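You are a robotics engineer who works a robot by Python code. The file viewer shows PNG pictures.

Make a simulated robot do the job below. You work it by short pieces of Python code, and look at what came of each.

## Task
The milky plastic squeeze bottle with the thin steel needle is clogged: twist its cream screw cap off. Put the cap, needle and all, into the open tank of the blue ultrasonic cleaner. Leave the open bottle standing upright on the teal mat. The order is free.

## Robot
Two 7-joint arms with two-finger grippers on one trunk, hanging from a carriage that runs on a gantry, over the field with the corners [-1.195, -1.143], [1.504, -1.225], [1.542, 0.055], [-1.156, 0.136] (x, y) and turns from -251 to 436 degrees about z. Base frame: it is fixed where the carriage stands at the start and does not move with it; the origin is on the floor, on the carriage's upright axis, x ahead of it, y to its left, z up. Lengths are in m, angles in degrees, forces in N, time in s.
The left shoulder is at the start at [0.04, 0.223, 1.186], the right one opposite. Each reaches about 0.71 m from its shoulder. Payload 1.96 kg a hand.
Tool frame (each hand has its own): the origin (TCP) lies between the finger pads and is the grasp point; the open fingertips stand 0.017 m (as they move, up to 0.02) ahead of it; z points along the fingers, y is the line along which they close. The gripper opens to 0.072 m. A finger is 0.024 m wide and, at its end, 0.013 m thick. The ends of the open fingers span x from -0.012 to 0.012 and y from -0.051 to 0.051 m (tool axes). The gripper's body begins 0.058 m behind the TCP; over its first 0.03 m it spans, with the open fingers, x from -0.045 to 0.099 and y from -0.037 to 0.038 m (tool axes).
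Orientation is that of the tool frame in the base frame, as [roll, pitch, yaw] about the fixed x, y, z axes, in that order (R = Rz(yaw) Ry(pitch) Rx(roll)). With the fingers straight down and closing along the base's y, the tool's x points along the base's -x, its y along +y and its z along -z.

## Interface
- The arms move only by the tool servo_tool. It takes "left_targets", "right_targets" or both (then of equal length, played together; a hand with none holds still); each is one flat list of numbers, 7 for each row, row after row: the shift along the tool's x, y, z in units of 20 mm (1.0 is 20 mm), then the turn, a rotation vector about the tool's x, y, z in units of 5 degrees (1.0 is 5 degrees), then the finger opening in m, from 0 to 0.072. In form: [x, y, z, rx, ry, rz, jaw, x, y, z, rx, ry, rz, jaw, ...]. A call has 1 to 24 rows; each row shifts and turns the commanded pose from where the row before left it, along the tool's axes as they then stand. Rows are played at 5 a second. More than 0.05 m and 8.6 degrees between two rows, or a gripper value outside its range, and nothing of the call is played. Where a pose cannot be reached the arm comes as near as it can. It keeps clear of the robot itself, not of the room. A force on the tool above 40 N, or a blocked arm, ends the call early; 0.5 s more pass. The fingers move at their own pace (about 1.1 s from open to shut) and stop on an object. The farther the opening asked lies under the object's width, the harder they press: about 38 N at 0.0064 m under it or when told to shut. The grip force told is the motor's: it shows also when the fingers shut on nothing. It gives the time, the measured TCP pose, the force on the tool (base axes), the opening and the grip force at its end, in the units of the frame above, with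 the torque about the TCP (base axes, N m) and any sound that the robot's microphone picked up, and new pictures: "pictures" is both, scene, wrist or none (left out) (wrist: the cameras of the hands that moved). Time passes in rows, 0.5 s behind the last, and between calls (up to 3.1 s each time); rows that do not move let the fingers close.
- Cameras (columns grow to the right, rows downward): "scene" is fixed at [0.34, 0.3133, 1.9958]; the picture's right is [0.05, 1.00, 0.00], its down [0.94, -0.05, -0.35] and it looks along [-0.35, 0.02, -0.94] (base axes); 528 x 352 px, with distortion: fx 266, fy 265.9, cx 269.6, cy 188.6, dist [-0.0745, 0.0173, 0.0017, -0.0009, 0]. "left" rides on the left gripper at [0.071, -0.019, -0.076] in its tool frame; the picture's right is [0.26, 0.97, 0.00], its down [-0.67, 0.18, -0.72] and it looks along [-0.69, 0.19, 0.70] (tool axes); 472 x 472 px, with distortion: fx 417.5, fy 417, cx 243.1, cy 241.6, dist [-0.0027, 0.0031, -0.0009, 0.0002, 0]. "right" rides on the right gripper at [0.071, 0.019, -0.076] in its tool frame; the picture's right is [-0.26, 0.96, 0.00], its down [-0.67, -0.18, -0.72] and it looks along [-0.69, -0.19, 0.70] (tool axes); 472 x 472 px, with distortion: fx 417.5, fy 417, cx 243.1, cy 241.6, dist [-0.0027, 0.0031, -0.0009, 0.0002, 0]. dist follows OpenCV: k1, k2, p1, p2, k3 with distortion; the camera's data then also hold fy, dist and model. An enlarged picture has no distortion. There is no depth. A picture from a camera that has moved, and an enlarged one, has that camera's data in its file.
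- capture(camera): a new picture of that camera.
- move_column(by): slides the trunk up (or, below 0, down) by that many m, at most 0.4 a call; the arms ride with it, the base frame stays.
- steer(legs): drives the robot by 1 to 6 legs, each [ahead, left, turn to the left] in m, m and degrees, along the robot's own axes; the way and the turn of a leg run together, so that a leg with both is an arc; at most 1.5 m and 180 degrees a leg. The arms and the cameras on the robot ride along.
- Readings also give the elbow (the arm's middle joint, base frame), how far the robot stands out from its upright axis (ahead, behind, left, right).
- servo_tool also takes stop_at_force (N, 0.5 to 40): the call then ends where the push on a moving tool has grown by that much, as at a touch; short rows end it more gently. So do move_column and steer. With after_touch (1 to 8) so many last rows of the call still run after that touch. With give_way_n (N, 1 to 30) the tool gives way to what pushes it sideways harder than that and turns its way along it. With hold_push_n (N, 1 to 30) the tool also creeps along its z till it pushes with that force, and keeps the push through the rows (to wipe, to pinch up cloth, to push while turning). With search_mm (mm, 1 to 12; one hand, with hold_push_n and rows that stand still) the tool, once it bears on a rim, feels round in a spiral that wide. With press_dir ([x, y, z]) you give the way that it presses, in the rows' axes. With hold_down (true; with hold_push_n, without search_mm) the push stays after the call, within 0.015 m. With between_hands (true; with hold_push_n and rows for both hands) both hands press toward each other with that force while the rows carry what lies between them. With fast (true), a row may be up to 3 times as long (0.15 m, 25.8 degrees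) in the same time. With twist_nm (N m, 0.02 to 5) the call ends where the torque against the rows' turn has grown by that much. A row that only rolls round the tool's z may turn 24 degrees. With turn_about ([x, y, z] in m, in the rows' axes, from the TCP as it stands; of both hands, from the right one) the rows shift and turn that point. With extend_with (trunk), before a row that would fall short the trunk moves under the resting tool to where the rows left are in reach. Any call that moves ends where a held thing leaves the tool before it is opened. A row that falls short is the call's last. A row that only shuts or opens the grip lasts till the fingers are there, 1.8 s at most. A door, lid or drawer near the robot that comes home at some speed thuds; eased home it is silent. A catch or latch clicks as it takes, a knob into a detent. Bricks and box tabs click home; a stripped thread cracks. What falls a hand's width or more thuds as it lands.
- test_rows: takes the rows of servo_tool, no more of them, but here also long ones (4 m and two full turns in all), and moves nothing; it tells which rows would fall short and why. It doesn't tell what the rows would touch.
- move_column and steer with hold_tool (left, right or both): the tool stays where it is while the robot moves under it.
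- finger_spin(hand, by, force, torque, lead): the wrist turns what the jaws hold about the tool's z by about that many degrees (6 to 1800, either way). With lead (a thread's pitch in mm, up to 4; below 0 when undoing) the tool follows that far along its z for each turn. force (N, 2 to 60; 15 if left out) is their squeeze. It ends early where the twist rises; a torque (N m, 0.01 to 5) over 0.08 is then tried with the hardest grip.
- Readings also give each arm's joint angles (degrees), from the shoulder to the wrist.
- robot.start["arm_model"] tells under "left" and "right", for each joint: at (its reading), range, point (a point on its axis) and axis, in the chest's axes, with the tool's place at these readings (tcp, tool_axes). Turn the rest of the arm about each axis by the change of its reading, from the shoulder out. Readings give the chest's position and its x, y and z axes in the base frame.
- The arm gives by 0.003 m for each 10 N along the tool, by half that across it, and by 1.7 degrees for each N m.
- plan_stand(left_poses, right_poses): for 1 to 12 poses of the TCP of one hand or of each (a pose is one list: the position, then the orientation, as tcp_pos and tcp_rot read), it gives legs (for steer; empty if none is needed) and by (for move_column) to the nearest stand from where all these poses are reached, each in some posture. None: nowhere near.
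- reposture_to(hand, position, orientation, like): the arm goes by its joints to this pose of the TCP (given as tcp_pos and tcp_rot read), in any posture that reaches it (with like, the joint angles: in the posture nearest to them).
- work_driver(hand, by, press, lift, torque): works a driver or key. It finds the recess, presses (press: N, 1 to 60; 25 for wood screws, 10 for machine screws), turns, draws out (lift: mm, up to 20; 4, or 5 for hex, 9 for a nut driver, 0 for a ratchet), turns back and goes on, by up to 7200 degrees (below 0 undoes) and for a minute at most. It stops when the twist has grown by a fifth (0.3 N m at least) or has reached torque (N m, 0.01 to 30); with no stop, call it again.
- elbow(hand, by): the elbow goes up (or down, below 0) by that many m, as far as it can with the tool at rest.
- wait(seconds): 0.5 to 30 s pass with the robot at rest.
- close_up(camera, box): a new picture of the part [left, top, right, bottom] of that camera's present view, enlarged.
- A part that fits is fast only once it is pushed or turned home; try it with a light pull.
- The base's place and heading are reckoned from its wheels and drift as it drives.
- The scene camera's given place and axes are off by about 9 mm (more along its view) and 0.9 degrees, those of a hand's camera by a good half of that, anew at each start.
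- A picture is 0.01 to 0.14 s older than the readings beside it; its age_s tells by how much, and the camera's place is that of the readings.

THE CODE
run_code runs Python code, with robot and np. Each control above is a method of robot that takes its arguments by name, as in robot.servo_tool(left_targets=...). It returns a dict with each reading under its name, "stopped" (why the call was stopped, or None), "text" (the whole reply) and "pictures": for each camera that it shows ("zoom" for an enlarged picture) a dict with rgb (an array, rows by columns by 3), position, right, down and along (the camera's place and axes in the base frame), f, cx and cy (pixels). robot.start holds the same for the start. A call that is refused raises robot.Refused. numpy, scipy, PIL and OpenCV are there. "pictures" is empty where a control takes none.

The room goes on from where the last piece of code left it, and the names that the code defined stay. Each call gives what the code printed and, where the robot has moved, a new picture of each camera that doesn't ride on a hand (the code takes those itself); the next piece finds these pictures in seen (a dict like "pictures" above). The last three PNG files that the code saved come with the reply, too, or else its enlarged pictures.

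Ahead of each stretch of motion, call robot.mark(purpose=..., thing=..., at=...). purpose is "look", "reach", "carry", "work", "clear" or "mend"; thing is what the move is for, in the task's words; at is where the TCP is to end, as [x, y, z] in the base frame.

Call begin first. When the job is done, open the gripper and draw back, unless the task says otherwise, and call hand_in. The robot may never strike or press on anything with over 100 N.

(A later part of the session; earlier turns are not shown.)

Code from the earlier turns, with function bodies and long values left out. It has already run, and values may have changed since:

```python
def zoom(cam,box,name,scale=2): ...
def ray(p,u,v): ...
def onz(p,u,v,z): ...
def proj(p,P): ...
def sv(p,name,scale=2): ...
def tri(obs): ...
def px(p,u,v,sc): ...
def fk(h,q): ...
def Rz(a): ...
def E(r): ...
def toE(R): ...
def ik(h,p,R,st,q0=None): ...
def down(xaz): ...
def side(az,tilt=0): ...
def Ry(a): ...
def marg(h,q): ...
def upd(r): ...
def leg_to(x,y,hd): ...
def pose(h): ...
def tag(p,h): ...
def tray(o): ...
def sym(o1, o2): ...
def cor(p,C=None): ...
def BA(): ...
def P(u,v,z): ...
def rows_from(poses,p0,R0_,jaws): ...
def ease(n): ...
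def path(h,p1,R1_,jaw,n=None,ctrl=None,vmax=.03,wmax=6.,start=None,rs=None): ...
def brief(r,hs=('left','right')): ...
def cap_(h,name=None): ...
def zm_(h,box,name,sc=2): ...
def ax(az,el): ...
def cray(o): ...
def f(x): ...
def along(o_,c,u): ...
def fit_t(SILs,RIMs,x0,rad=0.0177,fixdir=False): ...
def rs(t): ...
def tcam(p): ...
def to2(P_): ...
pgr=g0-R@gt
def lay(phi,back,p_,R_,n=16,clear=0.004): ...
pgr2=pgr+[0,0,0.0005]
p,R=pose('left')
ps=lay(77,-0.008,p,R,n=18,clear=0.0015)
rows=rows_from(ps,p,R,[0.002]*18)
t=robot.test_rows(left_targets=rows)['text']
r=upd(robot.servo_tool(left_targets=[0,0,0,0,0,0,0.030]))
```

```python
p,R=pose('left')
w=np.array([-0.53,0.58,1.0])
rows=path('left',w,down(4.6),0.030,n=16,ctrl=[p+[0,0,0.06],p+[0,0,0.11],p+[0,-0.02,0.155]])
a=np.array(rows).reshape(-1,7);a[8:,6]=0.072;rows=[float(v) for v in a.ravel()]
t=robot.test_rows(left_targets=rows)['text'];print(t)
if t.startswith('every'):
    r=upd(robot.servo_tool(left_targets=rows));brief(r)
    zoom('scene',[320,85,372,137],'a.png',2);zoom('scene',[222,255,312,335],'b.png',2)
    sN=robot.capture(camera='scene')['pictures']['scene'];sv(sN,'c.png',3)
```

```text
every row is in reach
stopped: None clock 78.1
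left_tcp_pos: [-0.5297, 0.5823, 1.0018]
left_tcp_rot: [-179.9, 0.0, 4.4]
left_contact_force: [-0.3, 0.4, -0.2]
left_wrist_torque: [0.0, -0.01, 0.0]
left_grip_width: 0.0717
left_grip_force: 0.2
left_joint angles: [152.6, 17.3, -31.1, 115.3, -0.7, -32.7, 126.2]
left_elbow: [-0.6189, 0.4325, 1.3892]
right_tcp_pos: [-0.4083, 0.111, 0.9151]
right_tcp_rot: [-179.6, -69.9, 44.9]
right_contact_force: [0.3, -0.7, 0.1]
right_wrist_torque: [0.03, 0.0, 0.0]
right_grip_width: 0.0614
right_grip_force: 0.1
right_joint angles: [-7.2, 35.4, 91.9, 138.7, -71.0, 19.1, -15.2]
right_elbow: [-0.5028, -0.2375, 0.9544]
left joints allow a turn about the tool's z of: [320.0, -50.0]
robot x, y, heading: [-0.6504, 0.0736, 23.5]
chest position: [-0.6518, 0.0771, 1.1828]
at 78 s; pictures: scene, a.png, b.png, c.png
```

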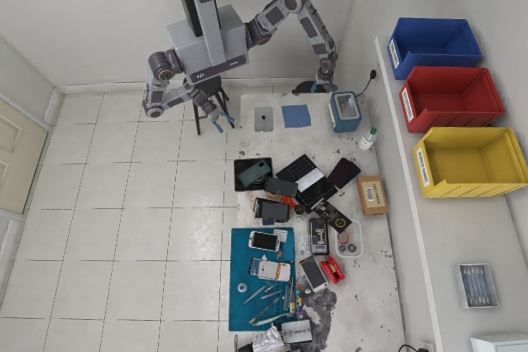

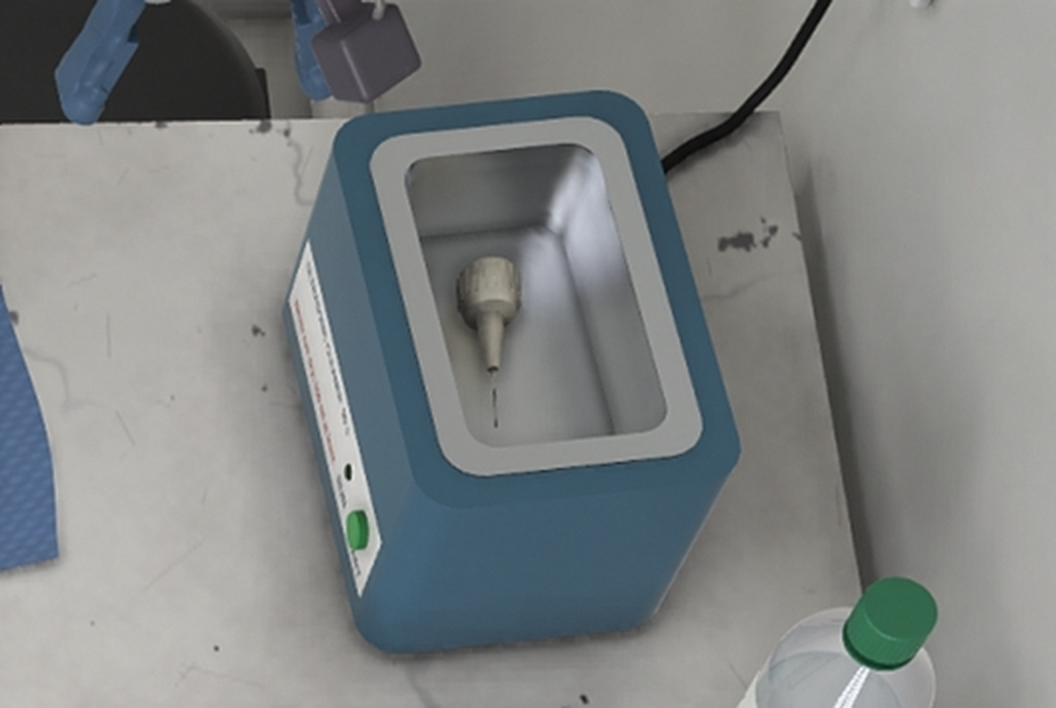

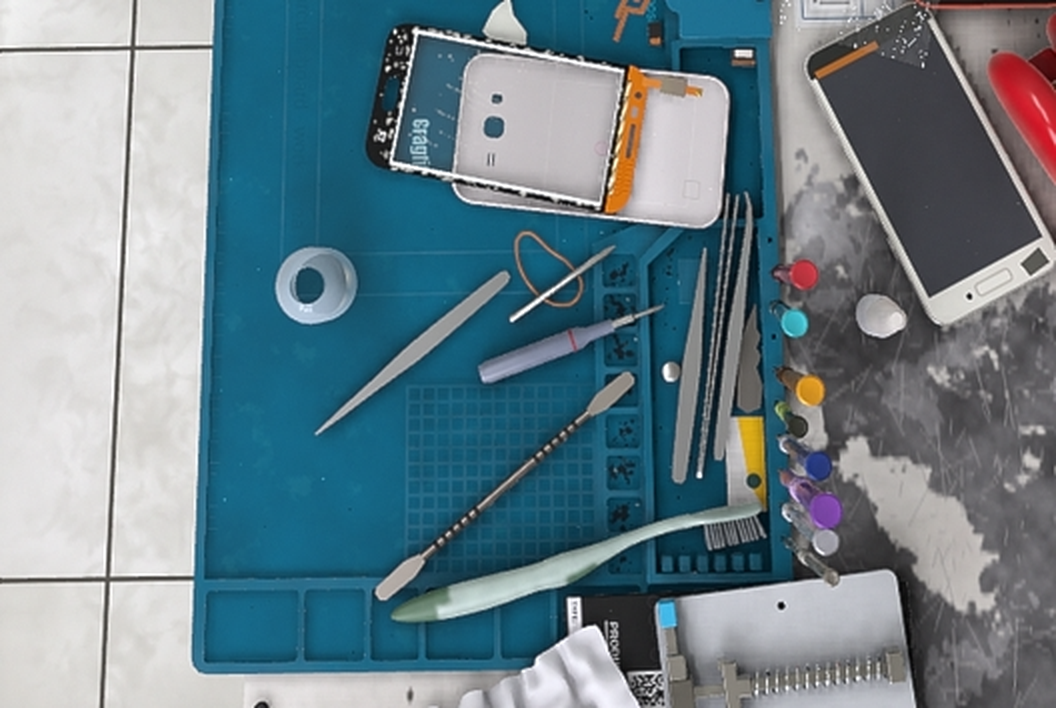

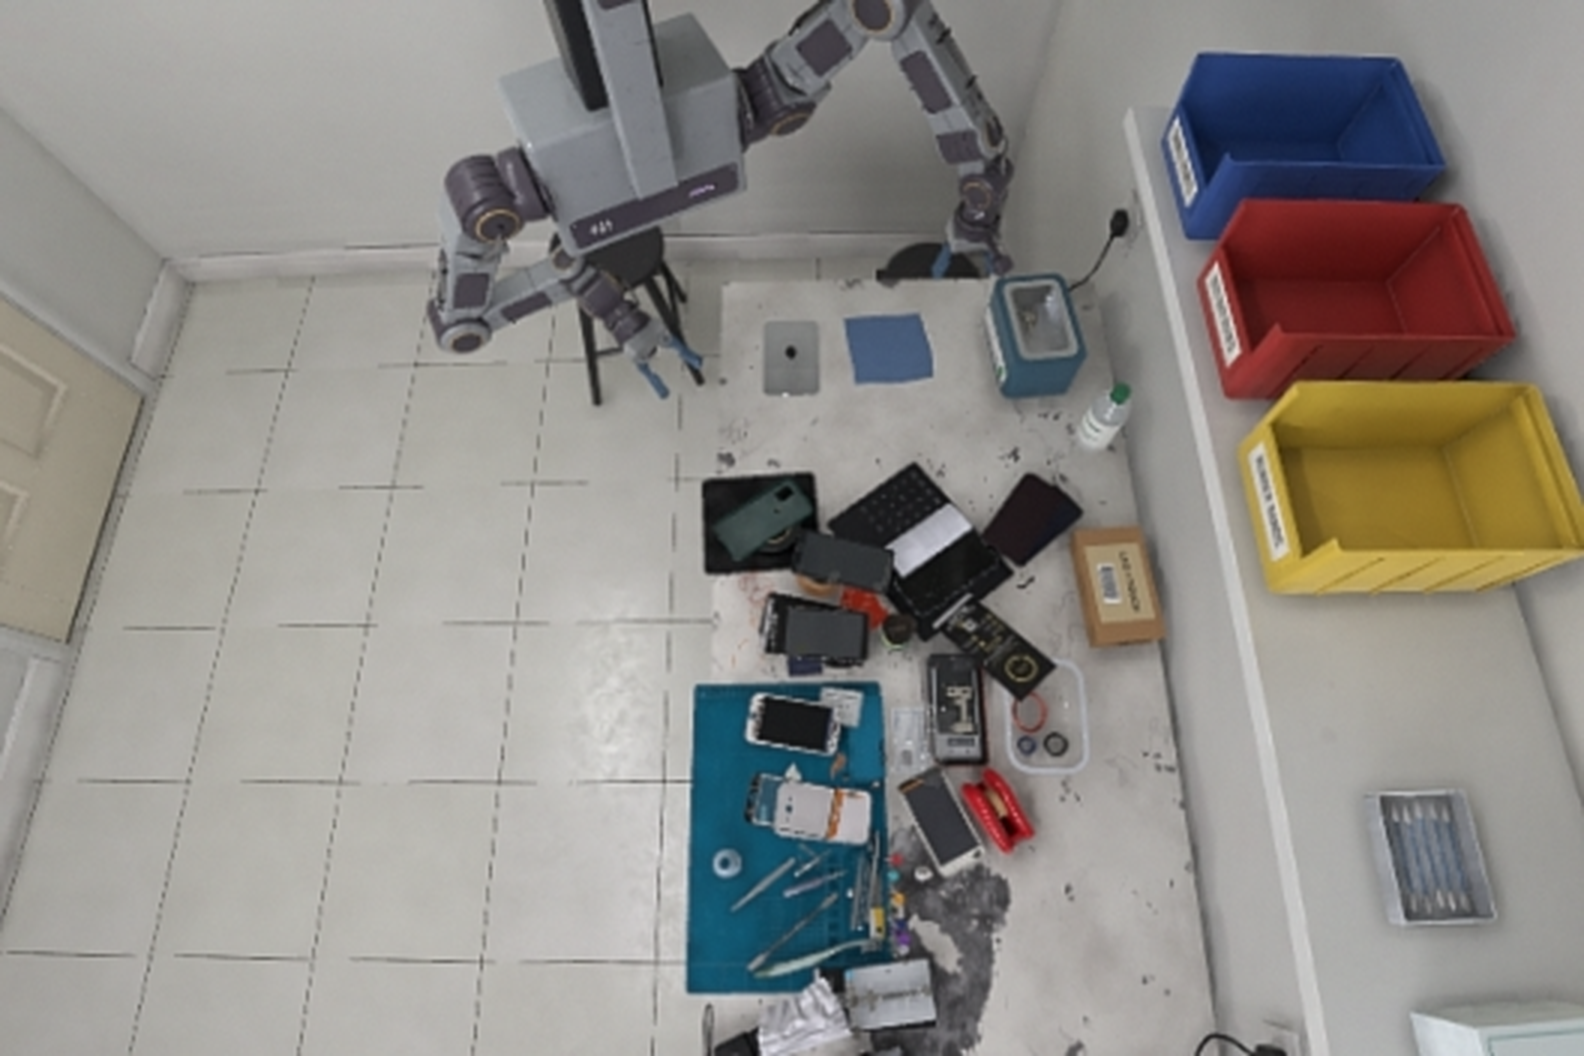

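Request:
hand_in()

```text
Handed in.
```

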